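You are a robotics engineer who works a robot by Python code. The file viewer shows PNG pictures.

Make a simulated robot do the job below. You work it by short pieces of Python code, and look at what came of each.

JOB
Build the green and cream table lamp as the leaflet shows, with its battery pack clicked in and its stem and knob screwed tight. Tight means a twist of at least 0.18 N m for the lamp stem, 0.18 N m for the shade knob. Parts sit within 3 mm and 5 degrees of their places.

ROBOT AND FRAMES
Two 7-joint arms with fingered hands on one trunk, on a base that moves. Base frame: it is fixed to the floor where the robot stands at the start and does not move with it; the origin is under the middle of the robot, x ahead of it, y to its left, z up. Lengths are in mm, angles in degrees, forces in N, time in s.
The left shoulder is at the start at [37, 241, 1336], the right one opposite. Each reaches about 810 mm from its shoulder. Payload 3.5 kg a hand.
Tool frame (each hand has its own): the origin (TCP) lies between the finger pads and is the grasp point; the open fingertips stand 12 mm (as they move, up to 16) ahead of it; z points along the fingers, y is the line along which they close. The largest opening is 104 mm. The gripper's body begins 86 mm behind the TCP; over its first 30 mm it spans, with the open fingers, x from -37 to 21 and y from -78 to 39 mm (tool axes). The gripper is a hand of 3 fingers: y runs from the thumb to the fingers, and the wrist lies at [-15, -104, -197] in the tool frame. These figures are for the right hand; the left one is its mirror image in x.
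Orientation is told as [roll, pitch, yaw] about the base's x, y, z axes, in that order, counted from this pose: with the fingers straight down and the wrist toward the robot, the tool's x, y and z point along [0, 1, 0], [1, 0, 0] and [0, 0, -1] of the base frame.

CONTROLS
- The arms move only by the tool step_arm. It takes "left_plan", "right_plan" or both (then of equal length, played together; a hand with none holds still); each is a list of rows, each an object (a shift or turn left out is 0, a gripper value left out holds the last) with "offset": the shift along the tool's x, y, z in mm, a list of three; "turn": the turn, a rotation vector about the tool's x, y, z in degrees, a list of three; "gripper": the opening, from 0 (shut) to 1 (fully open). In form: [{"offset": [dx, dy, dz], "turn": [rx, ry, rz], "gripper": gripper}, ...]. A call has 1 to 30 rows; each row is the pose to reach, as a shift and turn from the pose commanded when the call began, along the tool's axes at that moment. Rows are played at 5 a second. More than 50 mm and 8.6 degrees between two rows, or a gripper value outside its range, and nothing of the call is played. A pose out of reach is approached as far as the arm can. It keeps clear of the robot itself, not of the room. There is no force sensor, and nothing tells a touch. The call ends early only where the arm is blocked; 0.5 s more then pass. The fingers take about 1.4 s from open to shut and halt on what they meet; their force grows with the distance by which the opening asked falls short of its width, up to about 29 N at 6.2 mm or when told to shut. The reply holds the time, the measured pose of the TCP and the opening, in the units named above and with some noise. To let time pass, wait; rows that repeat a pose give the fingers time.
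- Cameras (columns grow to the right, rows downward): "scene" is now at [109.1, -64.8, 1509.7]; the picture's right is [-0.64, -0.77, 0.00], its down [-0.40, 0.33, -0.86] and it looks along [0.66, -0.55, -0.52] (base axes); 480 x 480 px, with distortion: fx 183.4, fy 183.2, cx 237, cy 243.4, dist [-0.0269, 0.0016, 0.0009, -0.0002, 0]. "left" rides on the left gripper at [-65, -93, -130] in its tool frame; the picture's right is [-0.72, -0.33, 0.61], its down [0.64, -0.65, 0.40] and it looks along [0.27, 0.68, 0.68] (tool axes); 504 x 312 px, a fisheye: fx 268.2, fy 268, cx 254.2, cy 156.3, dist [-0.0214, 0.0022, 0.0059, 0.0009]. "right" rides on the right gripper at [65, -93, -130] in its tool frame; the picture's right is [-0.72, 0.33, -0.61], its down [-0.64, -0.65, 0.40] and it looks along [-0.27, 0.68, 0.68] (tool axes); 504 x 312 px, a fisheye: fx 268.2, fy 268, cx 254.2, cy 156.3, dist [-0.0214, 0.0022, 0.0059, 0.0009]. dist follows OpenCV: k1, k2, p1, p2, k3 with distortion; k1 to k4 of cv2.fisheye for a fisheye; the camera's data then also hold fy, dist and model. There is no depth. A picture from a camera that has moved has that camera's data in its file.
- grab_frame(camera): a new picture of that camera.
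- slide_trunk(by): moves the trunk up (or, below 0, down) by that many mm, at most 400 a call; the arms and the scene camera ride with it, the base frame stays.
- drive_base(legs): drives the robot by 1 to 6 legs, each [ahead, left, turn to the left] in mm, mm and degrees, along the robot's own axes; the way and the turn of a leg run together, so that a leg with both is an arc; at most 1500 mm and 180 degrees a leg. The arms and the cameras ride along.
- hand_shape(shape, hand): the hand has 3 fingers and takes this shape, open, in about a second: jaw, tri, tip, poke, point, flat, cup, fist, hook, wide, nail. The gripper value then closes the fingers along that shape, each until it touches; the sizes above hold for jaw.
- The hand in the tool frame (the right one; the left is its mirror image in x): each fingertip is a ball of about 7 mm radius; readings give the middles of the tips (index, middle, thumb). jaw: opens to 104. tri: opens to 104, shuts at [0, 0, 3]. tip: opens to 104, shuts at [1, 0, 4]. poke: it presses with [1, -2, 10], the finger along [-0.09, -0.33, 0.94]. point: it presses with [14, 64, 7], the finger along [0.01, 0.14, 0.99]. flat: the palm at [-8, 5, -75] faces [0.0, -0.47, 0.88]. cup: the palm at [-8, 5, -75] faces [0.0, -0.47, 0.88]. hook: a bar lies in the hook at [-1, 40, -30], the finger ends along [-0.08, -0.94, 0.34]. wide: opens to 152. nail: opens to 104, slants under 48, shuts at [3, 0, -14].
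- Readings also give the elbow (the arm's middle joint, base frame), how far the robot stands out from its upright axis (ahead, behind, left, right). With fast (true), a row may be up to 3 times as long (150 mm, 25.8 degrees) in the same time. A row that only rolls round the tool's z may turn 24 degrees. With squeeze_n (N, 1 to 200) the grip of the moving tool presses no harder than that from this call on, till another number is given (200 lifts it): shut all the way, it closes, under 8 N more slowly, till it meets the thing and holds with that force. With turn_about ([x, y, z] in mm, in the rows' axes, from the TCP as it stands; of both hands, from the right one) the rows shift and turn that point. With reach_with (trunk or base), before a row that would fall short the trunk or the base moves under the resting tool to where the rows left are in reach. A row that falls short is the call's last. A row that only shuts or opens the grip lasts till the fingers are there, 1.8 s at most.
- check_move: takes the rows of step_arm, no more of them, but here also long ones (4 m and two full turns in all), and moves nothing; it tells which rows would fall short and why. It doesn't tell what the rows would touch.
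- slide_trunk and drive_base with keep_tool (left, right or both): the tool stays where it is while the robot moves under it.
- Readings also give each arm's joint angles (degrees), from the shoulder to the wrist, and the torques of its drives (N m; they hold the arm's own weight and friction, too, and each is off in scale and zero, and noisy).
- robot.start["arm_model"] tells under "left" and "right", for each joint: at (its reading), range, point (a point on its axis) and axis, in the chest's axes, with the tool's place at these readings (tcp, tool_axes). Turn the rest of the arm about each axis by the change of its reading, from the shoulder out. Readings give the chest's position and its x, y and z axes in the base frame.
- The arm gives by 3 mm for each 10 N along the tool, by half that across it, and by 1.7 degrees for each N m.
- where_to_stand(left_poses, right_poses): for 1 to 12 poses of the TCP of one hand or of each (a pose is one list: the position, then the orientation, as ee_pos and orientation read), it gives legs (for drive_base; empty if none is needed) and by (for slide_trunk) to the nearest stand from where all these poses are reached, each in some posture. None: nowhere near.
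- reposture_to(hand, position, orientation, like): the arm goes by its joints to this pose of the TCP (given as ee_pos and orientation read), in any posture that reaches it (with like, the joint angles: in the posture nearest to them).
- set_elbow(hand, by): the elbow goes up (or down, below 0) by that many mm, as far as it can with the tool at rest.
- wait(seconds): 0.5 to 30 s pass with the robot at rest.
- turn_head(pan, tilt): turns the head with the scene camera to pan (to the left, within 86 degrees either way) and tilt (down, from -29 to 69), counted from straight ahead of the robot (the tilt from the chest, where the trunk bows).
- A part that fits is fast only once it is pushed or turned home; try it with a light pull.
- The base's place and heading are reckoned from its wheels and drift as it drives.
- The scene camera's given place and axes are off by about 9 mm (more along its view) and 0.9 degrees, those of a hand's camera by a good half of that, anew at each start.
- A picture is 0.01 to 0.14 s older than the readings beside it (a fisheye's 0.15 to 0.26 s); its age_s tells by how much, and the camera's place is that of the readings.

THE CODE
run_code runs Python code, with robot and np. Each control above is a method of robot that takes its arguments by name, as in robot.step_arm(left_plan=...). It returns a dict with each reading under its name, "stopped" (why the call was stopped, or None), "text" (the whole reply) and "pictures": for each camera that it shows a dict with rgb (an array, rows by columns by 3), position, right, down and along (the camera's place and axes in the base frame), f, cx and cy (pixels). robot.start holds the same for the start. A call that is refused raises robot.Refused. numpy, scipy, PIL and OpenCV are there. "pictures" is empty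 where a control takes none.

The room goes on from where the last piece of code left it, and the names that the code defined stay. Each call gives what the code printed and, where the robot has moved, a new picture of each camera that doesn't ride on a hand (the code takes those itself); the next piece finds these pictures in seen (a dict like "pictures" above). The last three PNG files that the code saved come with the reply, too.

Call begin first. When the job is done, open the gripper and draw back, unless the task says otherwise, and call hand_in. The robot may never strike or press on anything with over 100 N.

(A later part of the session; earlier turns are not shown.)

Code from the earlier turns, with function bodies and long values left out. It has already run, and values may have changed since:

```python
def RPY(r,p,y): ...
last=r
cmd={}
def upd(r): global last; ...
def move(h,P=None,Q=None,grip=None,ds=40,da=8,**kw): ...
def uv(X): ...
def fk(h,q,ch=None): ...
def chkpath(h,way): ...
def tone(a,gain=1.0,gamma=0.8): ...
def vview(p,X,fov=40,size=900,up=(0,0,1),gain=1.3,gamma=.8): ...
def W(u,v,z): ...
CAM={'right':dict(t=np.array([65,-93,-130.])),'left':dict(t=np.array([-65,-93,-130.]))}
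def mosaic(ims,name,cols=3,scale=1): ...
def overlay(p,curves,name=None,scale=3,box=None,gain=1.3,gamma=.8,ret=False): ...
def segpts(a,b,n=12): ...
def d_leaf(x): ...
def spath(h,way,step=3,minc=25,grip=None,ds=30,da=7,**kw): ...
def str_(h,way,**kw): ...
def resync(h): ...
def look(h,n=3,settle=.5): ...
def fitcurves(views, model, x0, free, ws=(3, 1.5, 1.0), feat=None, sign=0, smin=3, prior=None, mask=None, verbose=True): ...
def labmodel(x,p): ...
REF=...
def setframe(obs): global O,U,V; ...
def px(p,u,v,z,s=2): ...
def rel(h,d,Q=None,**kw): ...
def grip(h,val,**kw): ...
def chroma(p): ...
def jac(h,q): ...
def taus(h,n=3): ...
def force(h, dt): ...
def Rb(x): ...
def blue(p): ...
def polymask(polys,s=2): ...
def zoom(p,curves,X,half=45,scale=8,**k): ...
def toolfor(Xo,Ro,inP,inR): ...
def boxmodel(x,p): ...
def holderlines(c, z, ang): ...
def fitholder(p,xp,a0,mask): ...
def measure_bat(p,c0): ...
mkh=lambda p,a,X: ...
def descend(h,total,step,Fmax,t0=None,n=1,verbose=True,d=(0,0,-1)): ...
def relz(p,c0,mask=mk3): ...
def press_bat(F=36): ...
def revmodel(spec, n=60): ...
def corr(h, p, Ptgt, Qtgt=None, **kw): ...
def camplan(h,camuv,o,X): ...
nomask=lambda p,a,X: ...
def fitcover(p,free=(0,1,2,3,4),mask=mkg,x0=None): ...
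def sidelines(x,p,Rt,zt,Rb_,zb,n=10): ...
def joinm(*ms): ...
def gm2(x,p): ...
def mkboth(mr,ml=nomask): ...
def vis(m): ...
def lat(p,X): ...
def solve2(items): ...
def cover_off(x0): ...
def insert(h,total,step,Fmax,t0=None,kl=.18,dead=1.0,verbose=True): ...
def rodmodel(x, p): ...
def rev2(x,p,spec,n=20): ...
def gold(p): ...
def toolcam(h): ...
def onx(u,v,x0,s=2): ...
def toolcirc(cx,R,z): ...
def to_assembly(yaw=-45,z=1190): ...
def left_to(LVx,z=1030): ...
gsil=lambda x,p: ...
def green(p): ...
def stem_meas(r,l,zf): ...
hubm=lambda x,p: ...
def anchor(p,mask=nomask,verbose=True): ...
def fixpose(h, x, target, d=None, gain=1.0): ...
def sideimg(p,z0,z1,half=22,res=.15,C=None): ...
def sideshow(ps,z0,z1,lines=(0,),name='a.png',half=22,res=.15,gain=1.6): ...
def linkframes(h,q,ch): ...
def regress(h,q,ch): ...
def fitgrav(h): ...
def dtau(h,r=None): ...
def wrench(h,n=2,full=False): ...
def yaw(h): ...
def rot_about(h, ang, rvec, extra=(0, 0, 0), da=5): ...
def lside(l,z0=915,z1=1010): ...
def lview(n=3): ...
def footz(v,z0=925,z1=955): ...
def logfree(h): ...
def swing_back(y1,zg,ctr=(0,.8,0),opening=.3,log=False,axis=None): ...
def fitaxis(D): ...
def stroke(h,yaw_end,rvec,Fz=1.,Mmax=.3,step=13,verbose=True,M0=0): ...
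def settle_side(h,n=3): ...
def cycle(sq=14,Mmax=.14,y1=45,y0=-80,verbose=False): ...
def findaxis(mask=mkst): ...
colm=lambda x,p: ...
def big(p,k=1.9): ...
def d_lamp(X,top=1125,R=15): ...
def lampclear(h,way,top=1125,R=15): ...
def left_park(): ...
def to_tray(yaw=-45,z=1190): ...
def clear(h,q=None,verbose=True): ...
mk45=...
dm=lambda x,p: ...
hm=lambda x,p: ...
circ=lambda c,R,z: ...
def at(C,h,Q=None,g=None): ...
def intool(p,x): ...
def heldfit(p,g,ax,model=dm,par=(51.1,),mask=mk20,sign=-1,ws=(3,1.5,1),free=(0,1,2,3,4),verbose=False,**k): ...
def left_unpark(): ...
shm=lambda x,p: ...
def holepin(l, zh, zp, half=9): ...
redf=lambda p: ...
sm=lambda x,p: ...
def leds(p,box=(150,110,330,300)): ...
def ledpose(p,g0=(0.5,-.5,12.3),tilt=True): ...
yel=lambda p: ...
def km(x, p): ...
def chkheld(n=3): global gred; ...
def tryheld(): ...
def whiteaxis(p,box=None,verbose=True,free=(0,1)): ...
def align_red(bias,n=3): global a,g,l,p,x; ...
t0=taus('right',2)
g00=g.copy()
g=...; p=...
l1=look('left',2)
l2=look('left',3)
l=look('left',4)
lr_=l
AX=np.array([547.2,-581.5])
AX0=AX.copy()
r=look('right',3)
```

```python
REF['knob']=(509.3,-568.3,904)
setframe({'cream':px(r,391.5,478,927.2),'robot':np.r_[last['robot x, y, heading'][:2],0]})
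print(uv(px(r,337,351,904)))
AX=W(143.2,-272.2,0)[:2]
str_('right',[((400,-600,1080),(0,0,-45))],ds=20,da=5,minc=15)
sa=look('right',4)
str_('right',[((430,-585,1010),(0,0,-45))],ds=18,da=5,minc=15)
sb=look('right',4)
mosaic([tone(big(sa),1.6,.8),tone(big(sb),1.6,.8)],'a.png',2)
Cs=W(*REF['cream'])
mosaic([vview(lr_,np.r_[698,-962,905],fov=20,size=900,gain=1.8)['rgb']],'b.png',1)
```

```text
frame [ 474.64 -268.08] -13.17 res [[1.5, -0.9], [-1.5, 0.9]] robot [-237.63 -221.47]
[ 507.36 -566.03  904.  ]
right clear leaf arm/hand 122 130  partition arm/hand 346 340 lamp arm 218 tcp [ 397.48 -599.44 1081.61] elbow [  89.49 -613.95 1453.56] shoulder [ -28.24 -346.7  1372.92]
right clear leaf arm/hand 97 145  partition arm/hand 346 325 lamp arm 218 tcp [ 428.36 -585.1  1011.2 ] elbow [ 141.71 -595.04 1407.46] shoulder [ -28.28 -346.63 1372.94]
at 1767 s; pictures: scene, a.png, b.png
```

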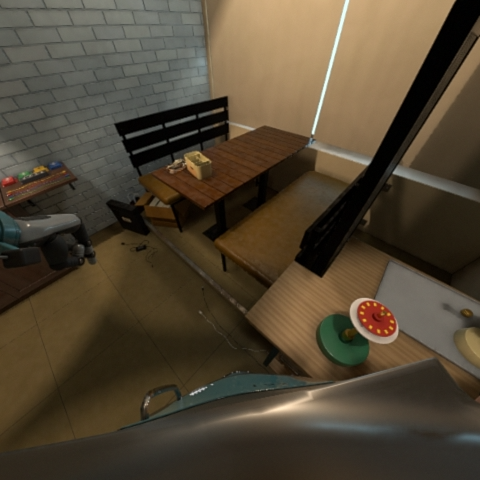

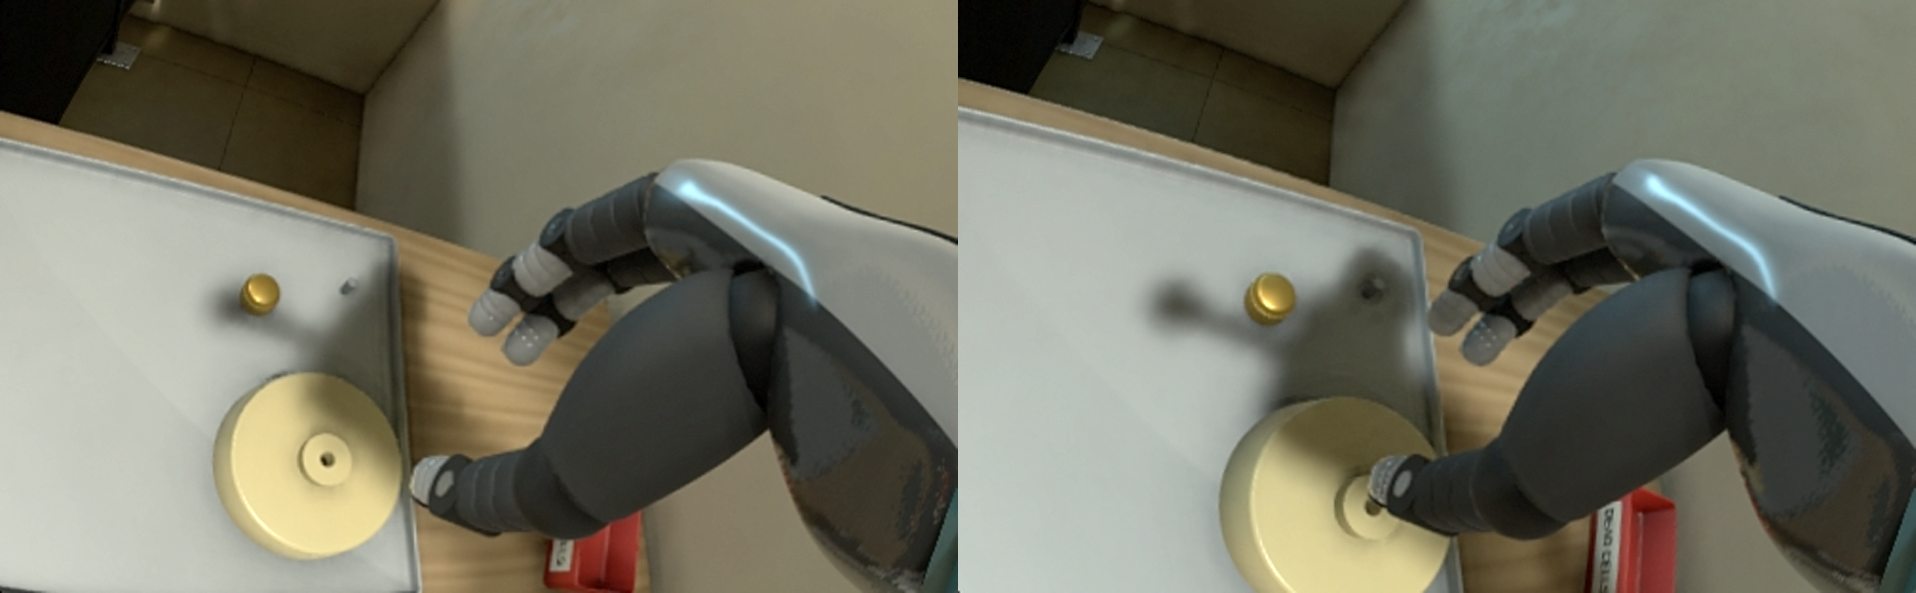

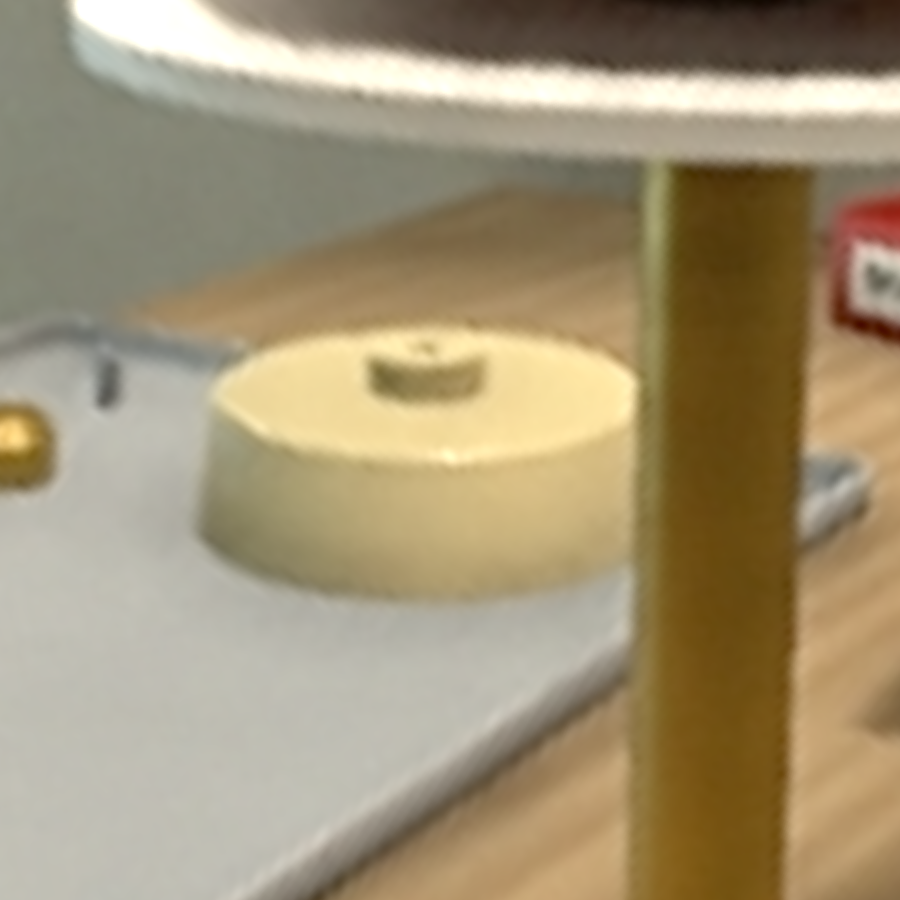

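```python
crm=lambda p:np.repeat((p['rgb'][...,0].astype(float)-p['rgb'][...,2])[...,None]*2,3,2)
# x: bottom centre, tilt, Rbottom, Rtop, height
shm2=lambda x,p:rev2(x,p,[(x[6],x[7],x[5],0)],72)
c=px(sa,327,459,927.2,s=1.9);print(uv(c))
xs_,_=fitcurves([sa,sb],shm2,np.r_[c[:2],884.7,0,0,57,53,33],[0,1,5,6,7],ws=(5,3,1.5,1),feat=crm,sign=-1,mask=mk45,smin=3)
xs_,_=fitcurves([sa,sb],shm2,xs_,[0,1,5,6,7],ws=(1.2,1),mask=mk45,smin=2)
xsh,_=fitcurves([sa,sb],hm,np.r_[xs_[:2],927.2,0,0,14.5],[0,1,2,5],ws=(2,1.2,1),mask=mk45,smin=1.5)
xsi,_=fitcurves([sa],hm,np.r_[xsh[:3],0,0,4.3],[0,1,5],ws=(1.5,1),sign=1,mask=mk45,smin=1.5)
xk2,_=fitcurves([sa,sb],km,np.r_[px(sa,261,293,900,s=1.9)[:2],884.7,0,0,13.3,15,11.5,19],[0,1,5,7],ws=(3,2,1.2,1),feat=yel,sign=-1,smin=2)
print(uv(xk2[:3]))
ims=[zoom(p,[shm2(xs_,p)[0],circ(xsh,xsh[5],xsh[2]),circ(xsi,xsi[5],xsi[2]),circ(xsh,xsh[5],xs_[2]+xs_[7])],np.r_[xs_[:2],910],half=64,scale=7,gain=1.5) for p in (sa,sb)]
mosaic(ims,'a.png',2)
mosaic([zoom(p,[km(xk2,p)[0][km(xk2,p)[3]]],np.r_[xk2[:2],895],half=22,scale=14,gain=1.5) for p in (sa,sb)],'b.png',2)
```

```text
[ 398.48 -606.93  927.2 ]
fit [723.77, -948.18, 884.7, 0.0, 0.0, 59.05, 53.99, 35.3] sd [0.06, 0.17, 0.13, 0.16, 0.4] n 106 med 0.16 inl 0.92
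fit [724.1, -948.09, 884.7, 0.0, 0.0, 59.29, 53.85, 35.94] sd [0.08, 0.2, 0.17, 0.18, 0.46] n 106 med 0.25 inl 0.86
fit [723.84, -947.53, 932.8, 0.0, 0.0, 14.88] sd [0.07, 0.28, 0.6, 0.06] n 61 med 0.16 inl 1.0
fit [723.96, -947.7, 932.8, 0.0, 0.0, 4.23] sd [0.07, 0.07, 0.05] n 40 med 0.08 inl 1.0
fit [840.31, -937.61, 884.7, 0.0, 0.0, 11.98, 15.0, 10.69, 19.0] sd [0.17, 0.13, 0.12, 0.18] n 91 med 0.29 inl 0.66
[ 508.58 -568.62  884.7 ]
at 1767 s; pictures: a.png, b.png
```

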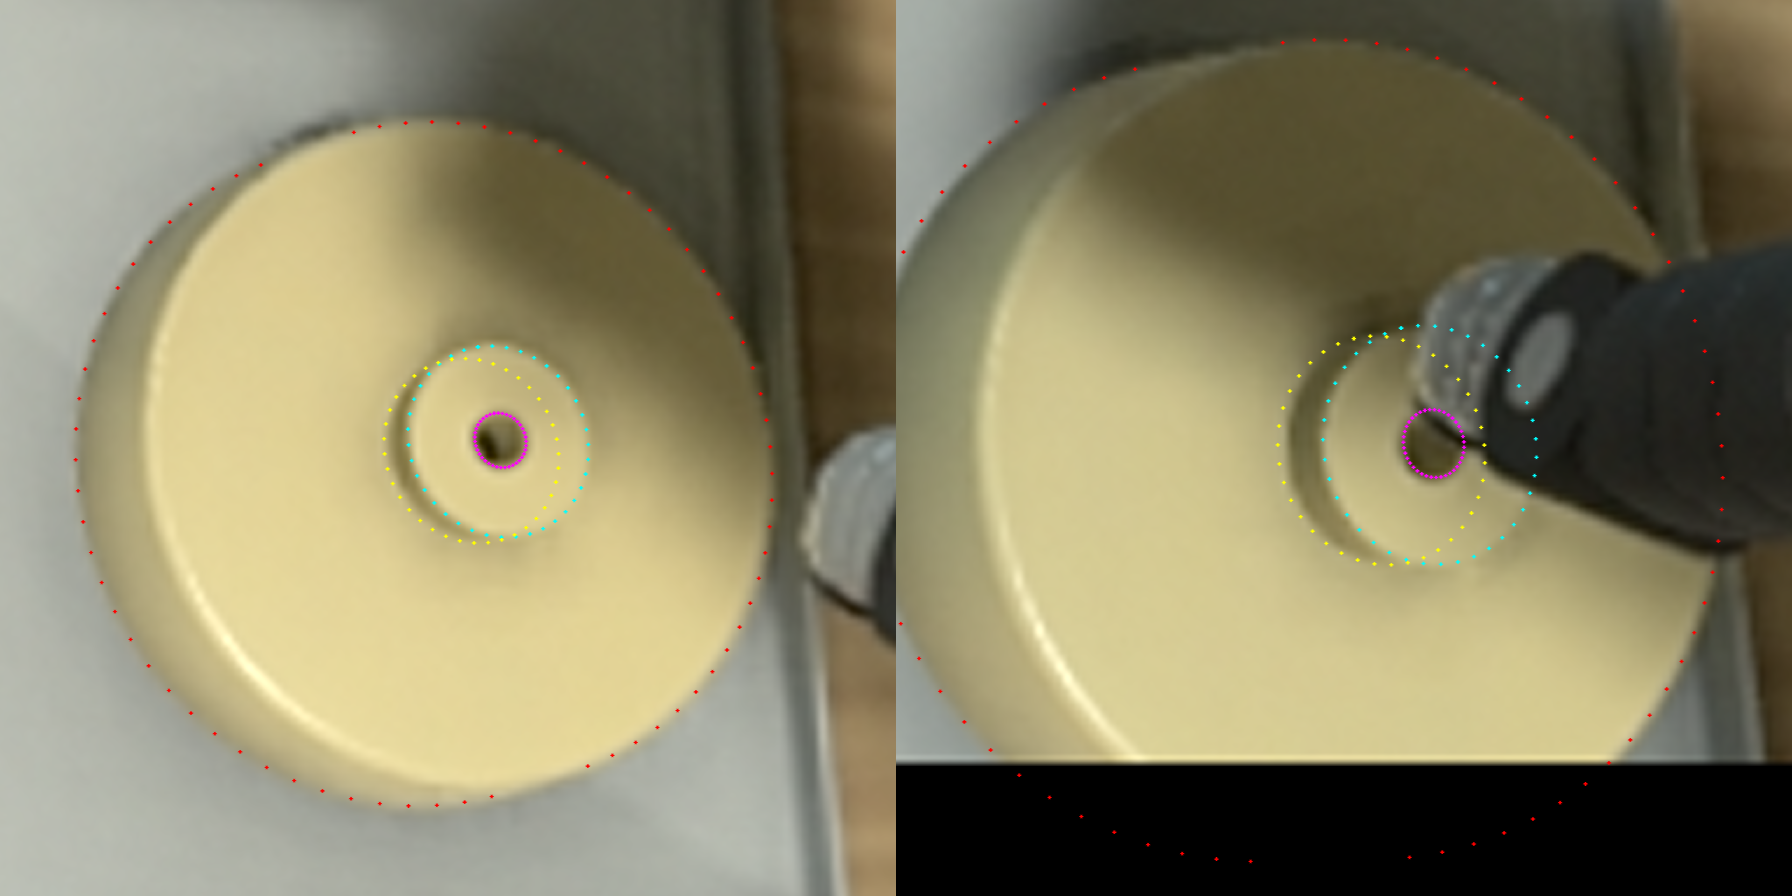

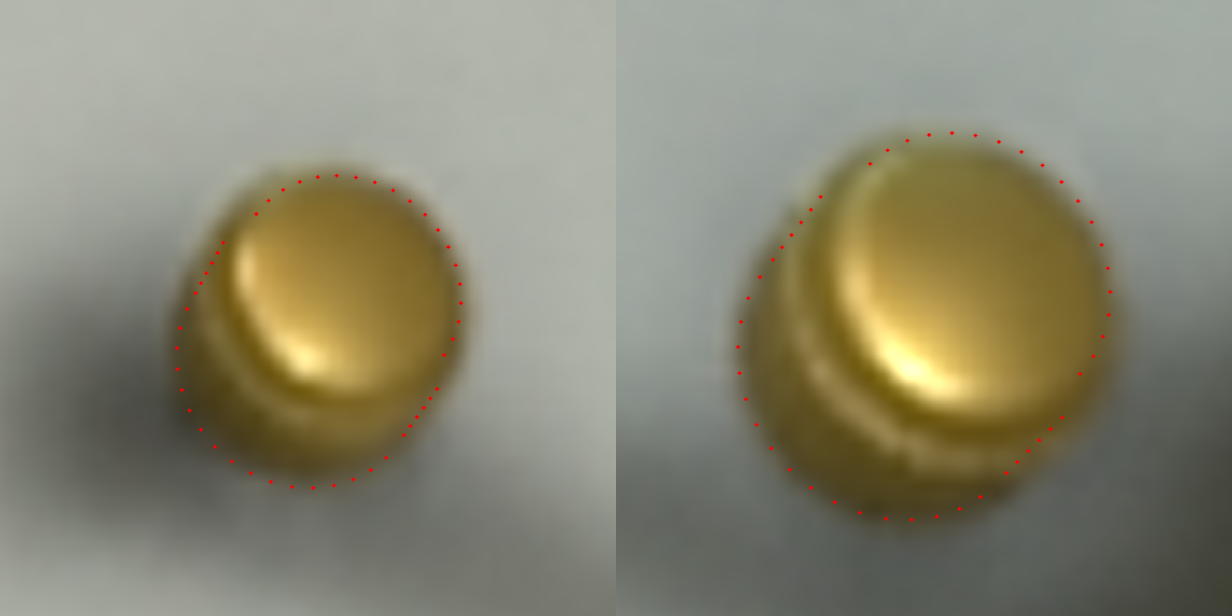

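```python
CS=np.array([723.9,-947.9]);XSH=np.r_[CS,884.7,0,0,59.2,54,36]
grip('right',1)
upd(robot.hand_shape(shape='wide',hand='right'));print(last['right_opening'],last['right_fingertips']);resync('right') if False else None
for v in (.95,.88,.82,.76,.7,.88):
    grip('right',v,squeeze_n=8);upd(robot.wait(seconds=.5));print('   ',last['right_opening'],last['right_fingertips'])
p=look('right',2);mosaic([tone(big(p,2),1.6,.8)],'a.png',1)
```

```text
right opening 103.1 [[9.7, 53.9, 3.4], [-8.8, 58.9, 4.0], [0.4, -59.6, 1.3]]
150.8 [[6.1, 82.0, -13.9], [-11.0, 82.9, -13.6], [1.1, -82.9, -14.2]]
right opening 146.4 [[5.9, 75.6, -9.5], [-11.7, 78.7, -11.1], [-0.2, -76.6, -10.8]]
    143.0 [[6.2, 77.6, -11.3], [-10.7, 80.1, -8.9], [-0.1, -80.6, -10.8]]
right opening 135.8 [[6.5, 69.5, -4.9], [-11.1, 72.4, -5.5], [-0.4, -72.1, -4.8]]
    132.7 [[6.0, 73.0, -6.1], [-11.2, 74.8, -4.6], [-0.8, -74.5, -7.0]]
right opening 125.2 [[5.8, 69.9, -3.7], [-11.8, 70.2, -1.9], [0.0, -71.4, -3.6]]
    126.2 [[4.9, 67.5, -3.5], [-11.8, 70.2, -1.9], [-0.2, -69.9, -3.7]]
right opening 114.4 [[5.8, 63.0, -0.6], [-11.0, 65.0, 2.4], [-0.1, -62.8, 0.0]]
    114.6 [[6.1, 64.1, 0.5], [-11.0, 65.0, 2.4], [0.2, -65.5, -1.7]]
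right opening 105.5 [[5.7, 58.6, 3.8], [-10.7, 59.5, 2.8], [-0.2, -59.6, 2.7]]
    105.3 [[6.5, 59.7, 2.5], [-10.7, 59.5, 2.8], [-0.1, -60.4, 1.1]]
right opening 133.4 [[5.5, 72.2, -6.5], [-11.8, 73.8, -5.8], [0.2, -74.8, -7.2]]
    133.3 [[5.5, 72.2, -6.5], [-11.8, 73.8, -5.8], [0.2, -74.8, -7.2]]
at 1780 s; pictures: scene, a.png
```

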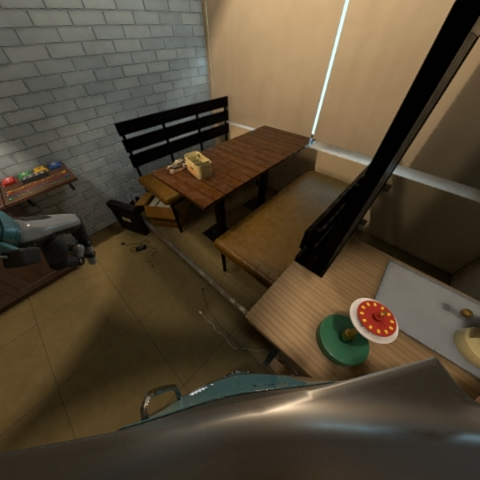

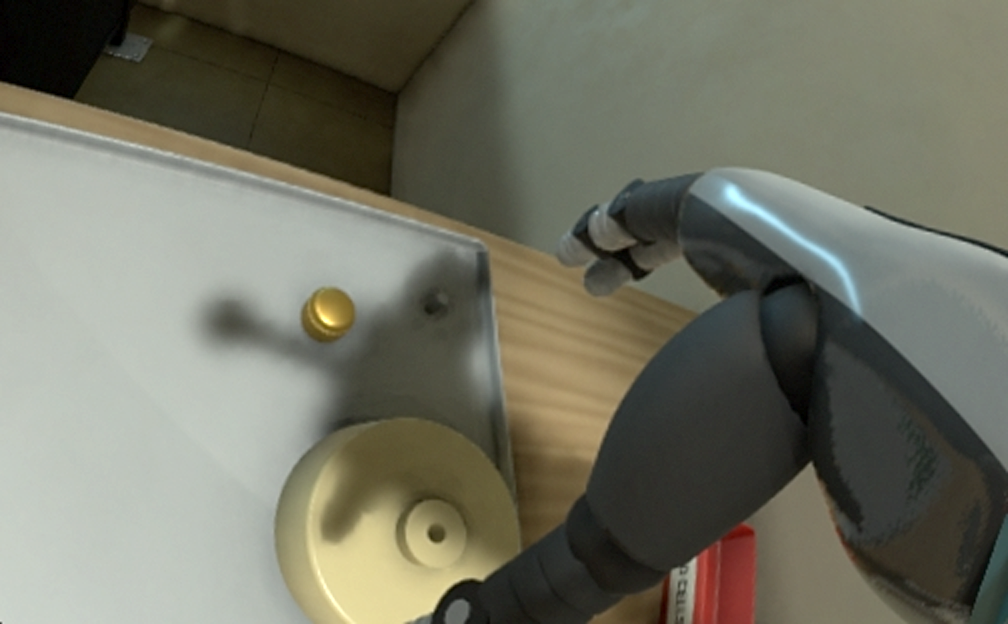

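```python
Qs=RPY(0,0,-45);gs=np.array([-1.2,0,1.0])
grip('right',.88)
spath('right',[(at(CS,975,Qs,gs),Qs),(at(CS,935,Qs,gs),Qs)],ds=14,da=5,minc=15)
p=look('right',4)
mkw=polymask([[(370,624),(430,570),(560,500),(590,400),(700,300),(1008,300),(1008,624)],[(545,240),(620,170),(720,160),(1008,200),(1008,330),(700,320),(590,310)]])
x,_=fitcurves([p],shm2,XSH,[0,1],ws=(3,1.5,1),feat=crm,sign=-1,mask=mkw,smin=3)
xh_,_=fitcurves([p],hm,np.r_[x[:2],931.5,0,0,14.9],[0,1,2],ws=(2,1.2,1),mask=mkw,smin=1)
print('pose err',(p['pose'][0]-at(CS,935,Qs,gs)).round(2))
overlay(p,[shm2(x,p)[0],hm(xh_,p)[0]],'a.png',scale=3,gain=1.8)
```

```text
right opening 133.3 [[5.5, 72.2, -6.5], [-11.8, 73.8, -5.8], [0.2, -74.8, -7.2]]
right clear leaf arm/hand 41 100  partition arm/hand 345 344 lamp arm 215 tcp [ 397.63 -604.1   937.45] elbow [ 153.24 -589.03 1371.13] shoulder [ -28.31 -346.51 1372.94]
fit [722.98, -948.01, 884.7, 0.0, 0.0, 59.2, 54.0, 36.0] sd [0.09, 0.08] n 40 med 0.33 inl 0.62
fit [723.55, -948.1, 930.31, 0.0, 0.0, 14.9] sd [0.06, 0.28, 0.35] n 39 med 0.13 inl 0.95
pose err [-0.93  0.31  1.21]
at 1785 s; pictures: scene, a.png
```

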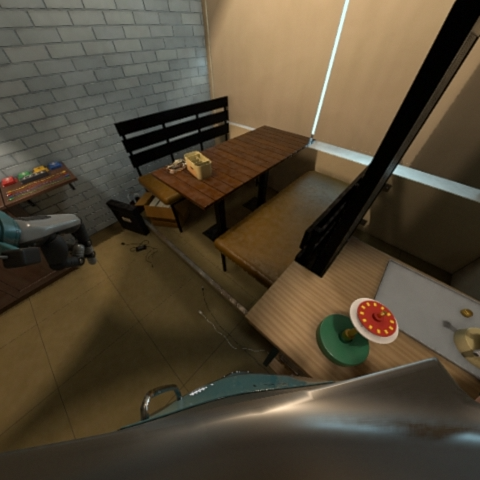

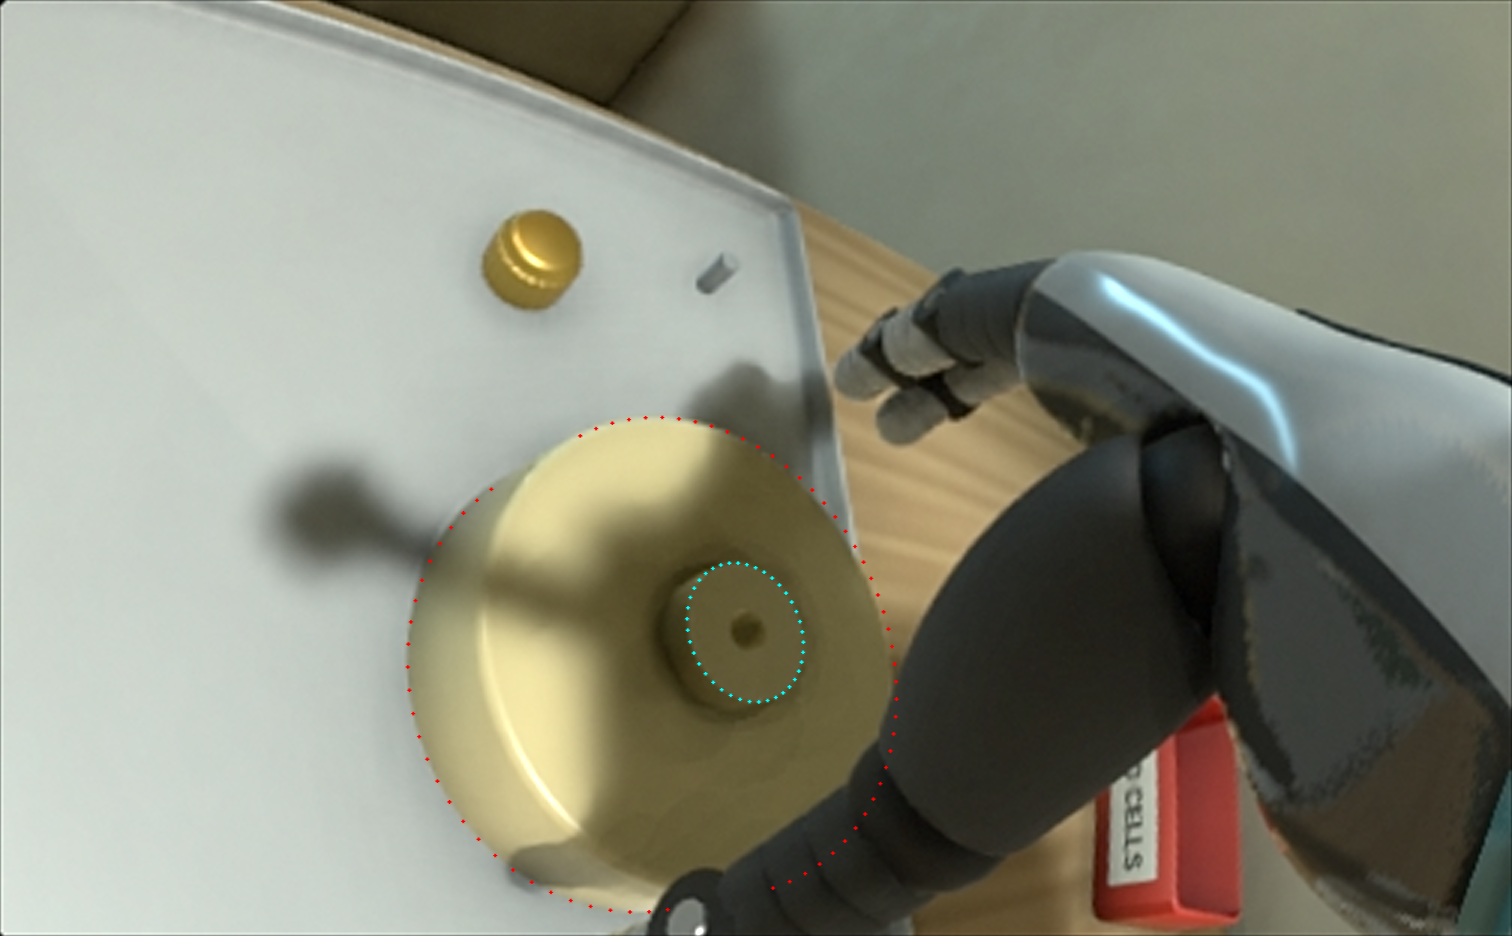

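```python
P,Q,J=fk('right',last['right_joint angles'])
arm=np.r_[segpts(J[1],J[3]),segpts(J[3],J[5])]
k=np.argmin([d_leaf(x) for x in arm]);print(uv(arm[k]),[uv(j).round() for j in J])
for y in (-55,-60,-70):
    Qy=RPY(0,0,y);print(y,chkpath('right',[(at(CS,935,Qy,gs),Qy),(at(CS,906,Qy,gs),Qy)])[:100],uv(at(CS,906,Qy,gs)+Qy@np.array([-15,-104,-197.])))
```

```text
[ 260.64 -569.94 1199.28] [array([ -81., -305., 1373.]), array([ -28., -347., 1373.]), array([  22., -421., 1380.]), array([ 153., -589., 1371.]), array([ 211., -597., 1298.]), array([ 301., -563., 1135.]), array([ 329., -580., 1091.])]
-55 every row is in reach [ 310.88 -546.08 1104.  ]
-60 every row is in reach [ 316.36 -538.75 1104.  ]
-70 every row is in reach [ 329.13 -525.65 1104.  ]
at 1785 s; pictures: scene
```

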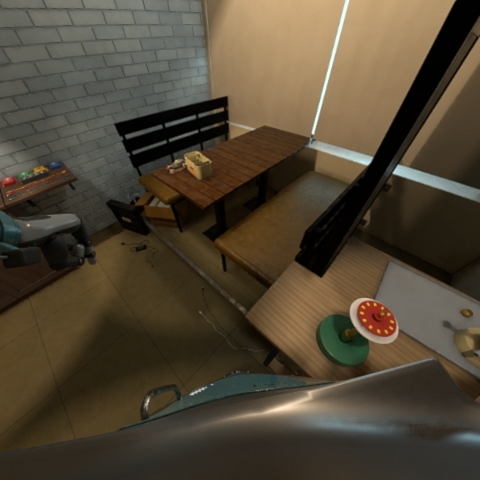

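```python
CS=np.array([723.5,-948.0]);XSH[:2]=CS
Qs=RPY(0,0,-62)
spath('right',[(at(CS,935,Qs,gs),Qs)],ds=14,da=4,minc=15)
p=look('right',3);corr('right',p,at(CS,935,Qs,gs),Qs)
spath('right',[(cmd['right'][0]+[0,0,-29],Qs)],ds=7,da=4,minc=15)
t0=taus('right',3)
def shfit(p,x0,free=(0,1,2,3,4),verbose=False):
    def mod(x,p): return joinm(rev2(x,p,[(x[6],x[7],x[5],0)],72),rev2(x,p,[(14.9,HH,14.9,HH)],30))
    x,_=fitcurves([p],mod,x0,list(free),ws=(3,1.5,1),mask=mkw2,smin=1.2,verbose=verbose);return x,mod
mkw2=polymask([[(370,624),(410,550),(540,490),(590,400),(700,300),(1008,300),(1008,624)],[(520,260),(620,170),(720,160),(1008,200),(1008,330),(700,320),(570,335)]])
HH=46.0
p0=look('right',4);x0,mod=shfit(p0,XSH,(0,1,2),True)
grip('right',0,squeeze_n=4);grip('right',0,squeeze_n=8)
print(force('right',taus('right',2)-t0))
p1=look('right',4);x1,mod=shfit(p1,x0,verbose=True);print(intool(p1,x1),p1['tips'])
mosaic([overlay(p,[mod(x,p)[0]],scale=4,box=(120,90,350,312),gain=1.8,ret=True) for p,x in((p0,x0),(p1,x1))],'a.png',2)
```

```text
right clear leaf arm/hand 54 115  partition arm/hand 342 336 lamp arm 201 tcp [ 396.76 -604.77  937.52] elbow [ 167.01 -578.08 1368.06] shoulder [ -28.11 -346.37 1372.84]
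right clear leaf arm/hand 50 112  partition arm/hand 332 338 lamp arm 196 tcp [ 398.64 -605.95  907.88] elbow [ 193.38 -552.15 1355.31] shoulder [ -28.56 -346.67 1372.97]
fit [723.56, -948.68, 883.77, 0.0, 0.0, 59.2, 54.0, 36.0] sd [0.06, 0.09, 0.12] n 49 med 0.2 inl 0.8
right opening 111.1 [[6.2, 59.8, 1.0], [-10.9, 60.1, 4.2], [0.9, -63.4, -0.7]]
right opening 108.5 [[5.4, 61.5, 1.3], [-10.9, 60.1, 4.2], [0.5, -63.3, -0.2]]
[ 0.34 -0.44  3.  ]
fit [723.14, -947.91, 883.21, -0.66, -0.06, 59.2, 54.0, 36.0] sd [0.13, 0.21, 0.19, 0.18, 0.21] n 36 med 0.19 inl 0.83
(array([-2.15, -1.43, 26.27]), array([ 0.01, -0.01, -1.  ])) [[  5.2  62.    2.1]
 [-11.1  58.8   3.8]
 [  0.1 -64.6  -0.1]]
at 1797 s; pictures: scene, a.png
```

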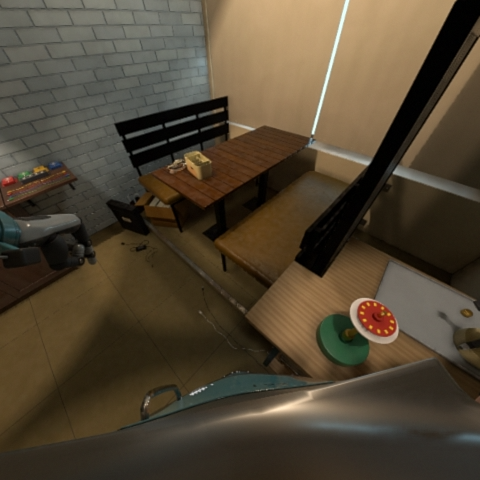

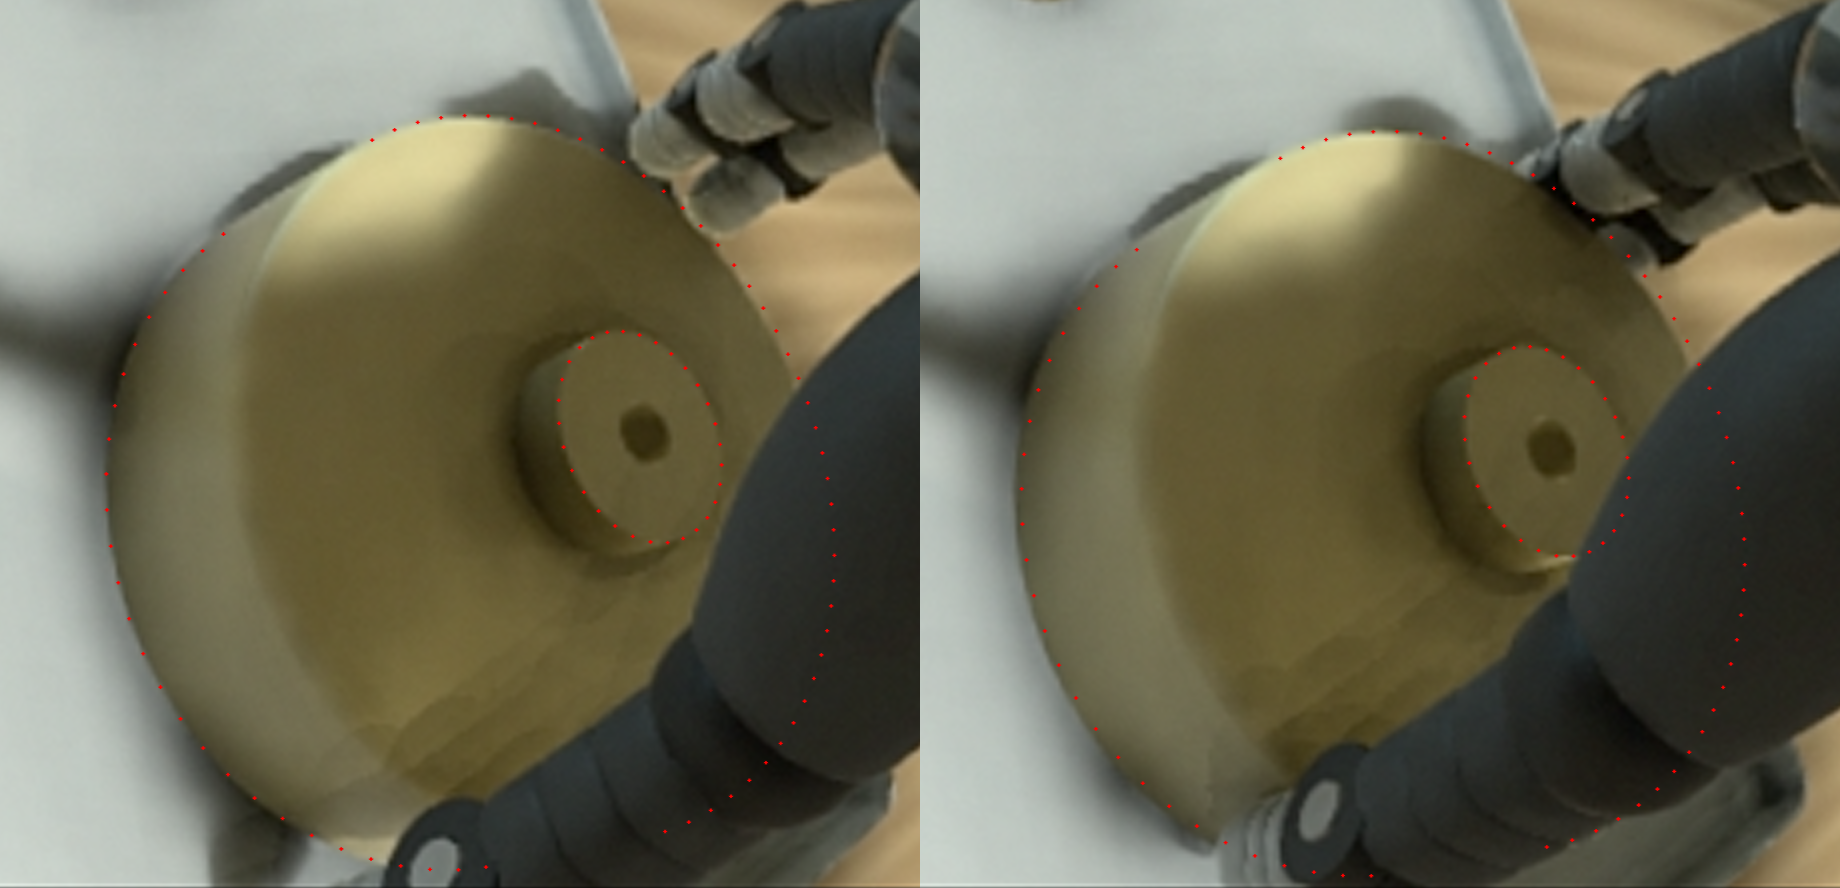

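```python
gsh,ash=intool(p1,x1)
def shheld(n=3):
    global gsh,ash
    p=look('right',n);P,Q=p['pose'];a=Q@ash;x0=np.r_[P+Q@gsh,np.degrees(-np.arcsin(a[1])),np.degrees(np.arctan2(a[0],a[2])),XSH[5:]]
    x,mod=shfit(p,x0);x,mod=shfit(p,x);gsh,ash=intool(p,x);print(gsh,ash,x[:5].round(1),p['tips'].round(1).tolist());return p,x
for i in range(4):
    rel('right',[0,0,2]);p,x=shheld(2)
print(force('right',taus('right',3)-t0))
for i in range(6):
    rel('right',[6,6,12],ds=25);rel('right',[-6,-6,-12],ds=25);p,x=shheld()
    if gsh[2]>31: break
overlay(p,[mod(x,p)[0]],'a.png',scale=4,box=(120,90,350,312),gain=1.8)
```

```text
[-1.86 -3.58 25.87] [ 0.01  0.01 -1.  ] [ 721.9 -945.7  884.7    0.2    0.4] [[6.1, 61.0, 2.5], [-11.1, 58.8, 3.8], [0.1, -64.6, -0.1]]
[-1.59 -3.76 26.96] [-0.    0.03 -1.  ] [ 722.6 -945.2  884.7    1.5    0.5] [[6.1, 61.0, 2.5], [-11.1, 58.8, 3.8], [-1.4, -63.8, -0.5]]
[-1.75 -3.43 27.97] [ 0.02  0.04 -1.  ] [ 722.1 -945.4  885.4    1.8    1.9] [[6.1, 61.0, 2.5], [-9.4, 59.4, 4.1], [0.1, -63.2, 0.4]]
[-2.41 -3.36 28.46] [ 0.04  0.05 -1.  ] [ 721.8 -946.1  886.8    1.6    3.3] [[6.1, 61.0, 2.5], [-9.4, 59.4, 4.1], [0.1, -63.2, 0.4]]
[ 0.07 -0.46 -1.52]
[-1.77 -2.98 28.06] [ 0.02  0.05 -1.  ] [ 722.2 -946.9  887.7    2.1    2.1] [[5.8, 59.9, 2.3], [-11.1, 58.7, 4.5], [-0.6, -61.6, 0.2]]
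[-1.86 -3.01 27.98] [ 0.02  0.05 -1.  ] [ 722.6 -946.1  887.5    2.1    2.2] [[5.8, 59.9, 2.3], [-11.1, 58.7, 4.5], [-0.6, -61.6, 0.2]]
[-1.89 -3.03 28.04] [ 0.02  0.05 -1.  ] [ 722.2 -947.3  886.9    2.1    2.3] [[5.8, 59.9, 2.3], [-11.1, 58.7, 4.5], [-0.6, -61.6, 0.2]]
[-1.76 -2.87 28.15] [ 0.02  0.05 -1.  ] [ 721.6 -946.3  886.8    2.     2. ] [[5.8, 59.9, 2.3], [-11.1, 58.7, 4.5], [-0.6, -61.6, 0.2]]
[-1.87 -2.98 28.16] [ 0.02  0.05 -1.  ] [ 721.2 -946.9  886.9    2.     2.2] [[5.8, 59.9, 2.3], [-11.1, 58.7, 4.5], [-0.6, -61.6, 0.2]]
[-1.94 -3.02 28.19] [ 0.02  0.05 -1.  ] [ 720.9 -946.6  886.5    2.2    2.4] [[5.8, 59.9, 2.3], [-11.1, 58.7, 4.5], [-0.6, -61.6, 0.2]]
at 1813 s; pictures: scene, a.png
```

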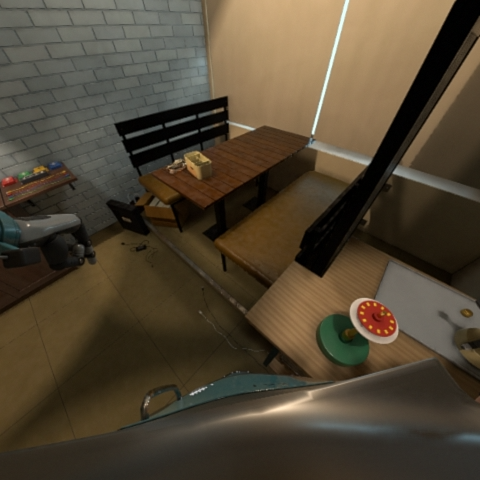

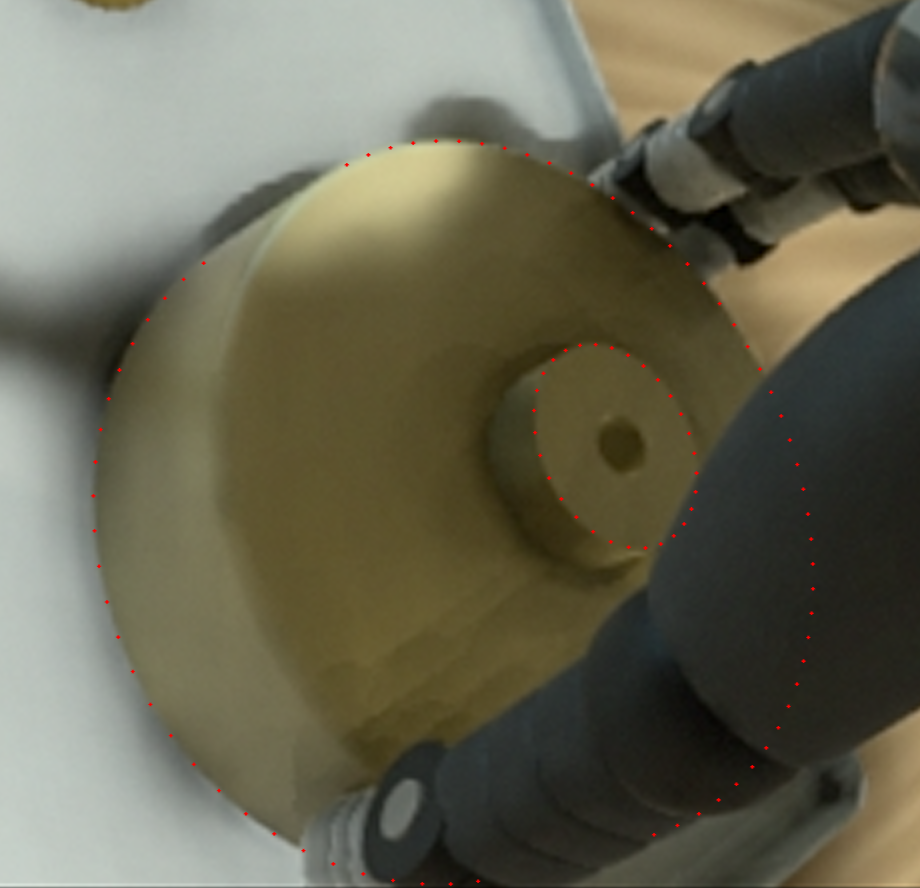

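```python
rel('right',[0,0,10],ds=3);p,x=shheld()
for i in range(6):
    rel('right',[10,14,16],ds=25);rel('right',[-10,-14,-16],ds=25);p,x=shheld()
    if gsh[2]>30.5: break
upd(robot.wait(seconds=10));p,x=shheld()
print(wrench('right',3).round(2))
```

```text
[-2.16 -3.13 27.97] [ 0.03  0.06 -1.  ] [ 721.  -946.   897.     2.1    2.8] [[5.8, 59.9, 2.3], [-11.1, 58.7, 4.5], [-0.6, -61.6, 0.2]]
[-2.03 -3.   28.12] [ 0.02  0.05 -1.  ] [ 721.7 -947.8  897.     2.     2.4] [[5.8, 59.9, 2.3], [-11.1, 58.7, 4.5], [-0.6, -61.6, 0.2]]
[-2.09 -3.04 28.11] [ 0.03  0.05 -1.  ] [ 721.2 -947.6  897.1    2.     2.6] [[5.8, 59.9, 2.3], [-11.1, 58.7, 4.5], [-0.6, -61.6, 0.2]]
[-1.69 -3.   28.1 ] [ 0.    0.04 -1.  ] [ 721.1 -946.8  897.1    2.3    1.1] [[6.3, 58.7, 1.8], [-11.1, 58.7, 4.5], [-0.4, -61.8, 0.1]]
[-1.08 -3.16 28.02] [-0.    0.05 -1.  ] [ 722.7 -944.9  897.6    2.6    0.8] [[6.3, 58.7, 1.8], [-11.1, 58.7, 4.5], [-0.4, -61.8, 0.1]]
[-0.97 -3.13 28.11] [-0.01  0.05 -1.  ] [ 723.2 -944.4  897.8    2.7    0.8] [[6.3, 58.7, 1.8], [-10.4, 59.3, 3.0], [-0.4, -61.8, 0.1]]
[-1.44 -3.42 28.53] [ 0.01  0.04 -1.  ] [ 721.9 -944.5  898.1    2.     1.4] [[6.3, 58.7, 1.8], [-11.3, 59.0, 3.8], [-0.3, -63.7, 0.4]]
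[-1.32 -3.19 28.35] [ 0.    0.05 -1.  ] [ 722.3 -945.1  898.     2.6    1.3] [[6.3, 58.7, 1.8], [-11.3, 59.0, 3.8], [0.1, -61.7, 0.0]]
[ 0.26 -0.33 -1.86 -0.02 -0.03  0.02]
at 1838 s; pictures: scene
```

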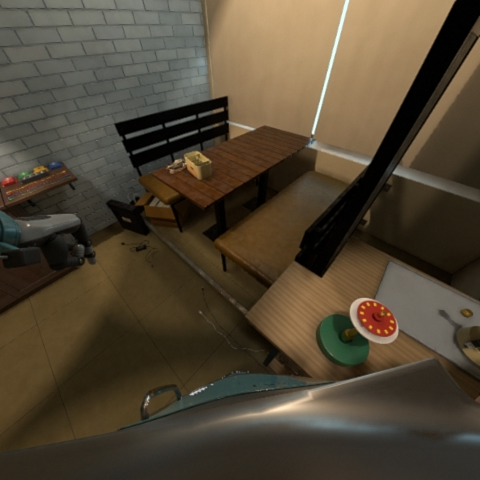

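```python
rel('right',[0,0,60],ds=12);p,x=shheld()
assert gsh[2]<30
spath('right',[(W(400,-560,1090),RPY(0,0,-50))],ds=18,da=4,minc=15);p,x=shheld()
assert gsh[2]<30
to_assembly(-45,1195)
AX=AX0.copy();p,x=shheld()
spath('right',[(np.r_[AX,1190],RPY(0,0,15))],ds=18,da=5,minc=10);p,x=shheld()
mosaic([big(p,2)],'a.png',1)
```

```text
[-1.06 -3.04 29.18] [-0.01  0.06 -1.  ] [ 722.8 -945.6  955.2    3.2    0.8] [[6.3, 58.7, 1.8], [-11.3, 59.0, 3.8], [0.1, -61.7, 0.0]]
right clear leaf arm/hand 131 136  partition arm/hand 319 296 lamp arm 212 tcp [ 399.06 -560.24 1090.12] elbow [ 101.52 -605.24 1452.87] shoulder [ -27.68 -345.13 1366.61]
[-1.41 -3.34 28.1 ] [ 0.01  0.05 -1.  ] [ 731.6 -903.9 1062.5    1.8    1.7] [[6.3, 58.7, 1.8], [-11.3, 59.0, 3.8], [0.1, -61.7, 0.0]]
right clear leaf arm/hand 216 153  partition arm/hand 267 240 lamp arm 212 tcp [ 397.93 -500.8  1195.78] elbow [  79.56 -602.61 1485.56] shoulder [ -28.   -345.52 1366.73]
base at [-236.74 -223.52] 7.0
right clear leaf arm/hand 118 146  partition arm/hand 278 251 lamp arm 259 tcp [ 392.65 -512.49 1196.18] elbow [  93.82 -640.44 1308.34] shoulder [-123.51 -437.63 1366.96]
right clear leaf arm/hand 106 117  partition arm/hand 214 171 lamp arm 206 tcp [ 298.1  -420.85 1194.63] elbow [ 104.02 -625.38 1299.77] shoulder [-124.31 -438.6  1368.79]
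base at [-238.73 -222.04] -29.4
right clear leaf arm/hand 154 106  partition arm/hand 224 183 lamp arm 205 tcp [ 293.21 -433.64 1194.72] elbow [   2.16 -571.13 1307.63] shoulder [-274.43 -463.1  1367.71]
left clear leaf arm/hand 486 371  partition arm/hand 163 42 lamp arm 284 tcp [ 183.76  -89.8  1220.48] elbow [  56.65  226.44 1328.58] shoulder [-138.86   -1.61 1367.71]
right pos [ 661.6 -755.7 1194.2] rpy [  0.1   0.  -46.4] open 107.6 q [  78.2    9.8  -65.    81.1   34.8 -100.8   72.1] elbow [345.8, -823.8, 1305.0] t 1856.7
[-2.26 -2.93 29.53] [ 0.03  0.05 -1.  ] [ 657.5 -756.6 1165.2    0.8    3. ] [[5.7, 60.2, 1.8], [-10.5, 58.7, 3.7], [-0.3, -62.2, -0.5]]
right clear leaf arm/hand 176 181  partition arm/hand 282 145 lamp arm 199 tcp [ 141.89 -291.   1191.48] elbow [ -17.81 -603.64 1288.04] shoulder [-274.68 -464.   1367.43]
[-2.45 -3.13 29.18] [ 0.04  0.05 -1.  ] [ 544.  -586.6 1161.4   -2.8    2. ] [[5.7, 60.2, 1.8], [-10.5, 58.7, 3.7], [-0.3, -62.2, -0.5]]
at 1863 s; pictures: scene, a.png
```

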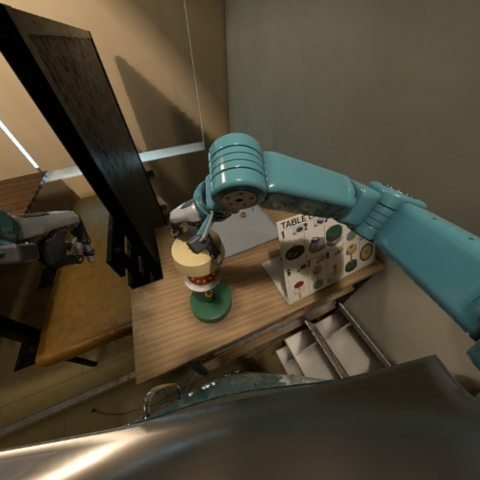

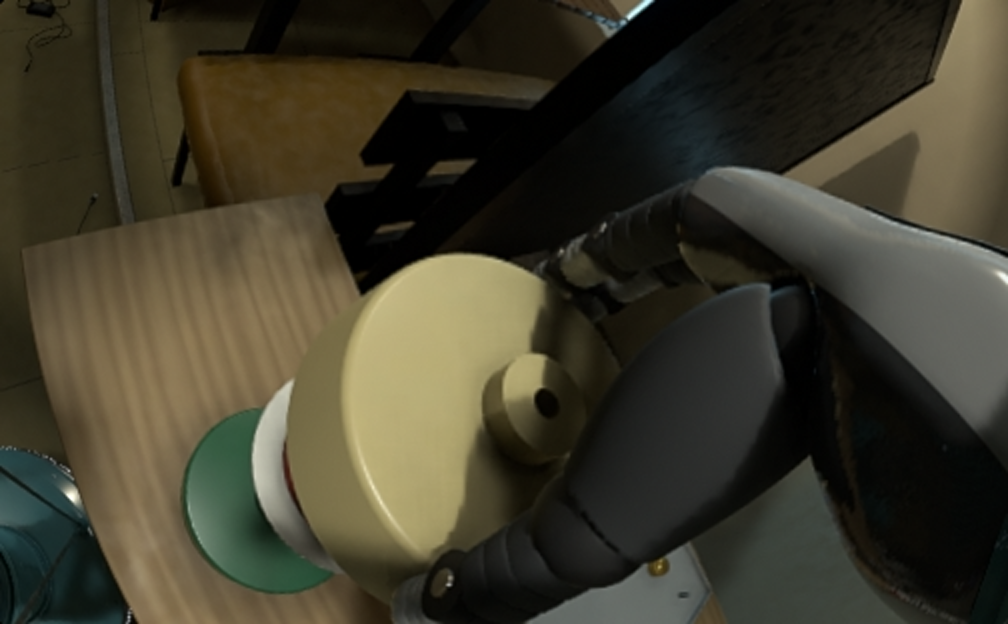

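```python
left_unpark()
p,x=shheld(4)
l=look('left',4)
sideshow([l],1060,1215,lines=(0,3.8,59.2),name='b.png',half=75,res=.15)
def lpose(az,dist=215,z=1105,pitch=-50,off=36,roll=0):
    c=np.r_[AX-dist*np.array([np.cos(np.radians(az)),np.sin(np.radians(az))]),z];Q=RPY(roll,pitch,az+off);return c-Q@CAM['left']['t'],Q
for az,z,pi in ((-70,1105,-50),(-60,1105,-50),(-50,1105,-50),(-60,1070,-50),(-50,1070,-55),(-40,1070,-55)):
    pq=lpose(az,z=z,pitch=pi);print(az,z,uv(pq[0]).round(),round(lampclear('left',[pq],top=1250,R=75)),chkpath('left',[pq])[:120])
```

```text
left clear leaf arm/hand 444 255  partition arm/hand 175 90 lamp arm 176 tcp [ 203.78 -188.14 1093.53] elbow [ -53.81  232.02 1194.65] shoulder [-138.46   -2.21 1367.11]
[-2.51 -3.14 29.15] [ 0.04  0.05 -1.  ] [ 544.  -586.6 1161.7   -2.9    2. ] [[5.7, 60.2, 1.8], [-10.5, 58.7, 3.7], [-0.3, -62.2, -0.5]]
image right = [-0.98 -0.21]
-70 1105 [ 196. -105. 1093.] 40 every row is in reach
-60 1105 [ 164.  -98. 1093.] 37 every row is in reach
-50 1105 [ 130.  -97. 1093.] 34 every row is in reach
-60 1070 [ 164.  -98. 1058.] 37 every row is in reach
-50 1070 [ 131.  -97. 1072.] 34 every row is in reach
-40 1070 [  98. -102. 1072.] 32 left hand would fall short: row 1 (row 1: the arm would meet the robot's body; short by 23.0 mm and 11.0 degrees; the la
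at 1876 s; pictures: scene, b.png
```

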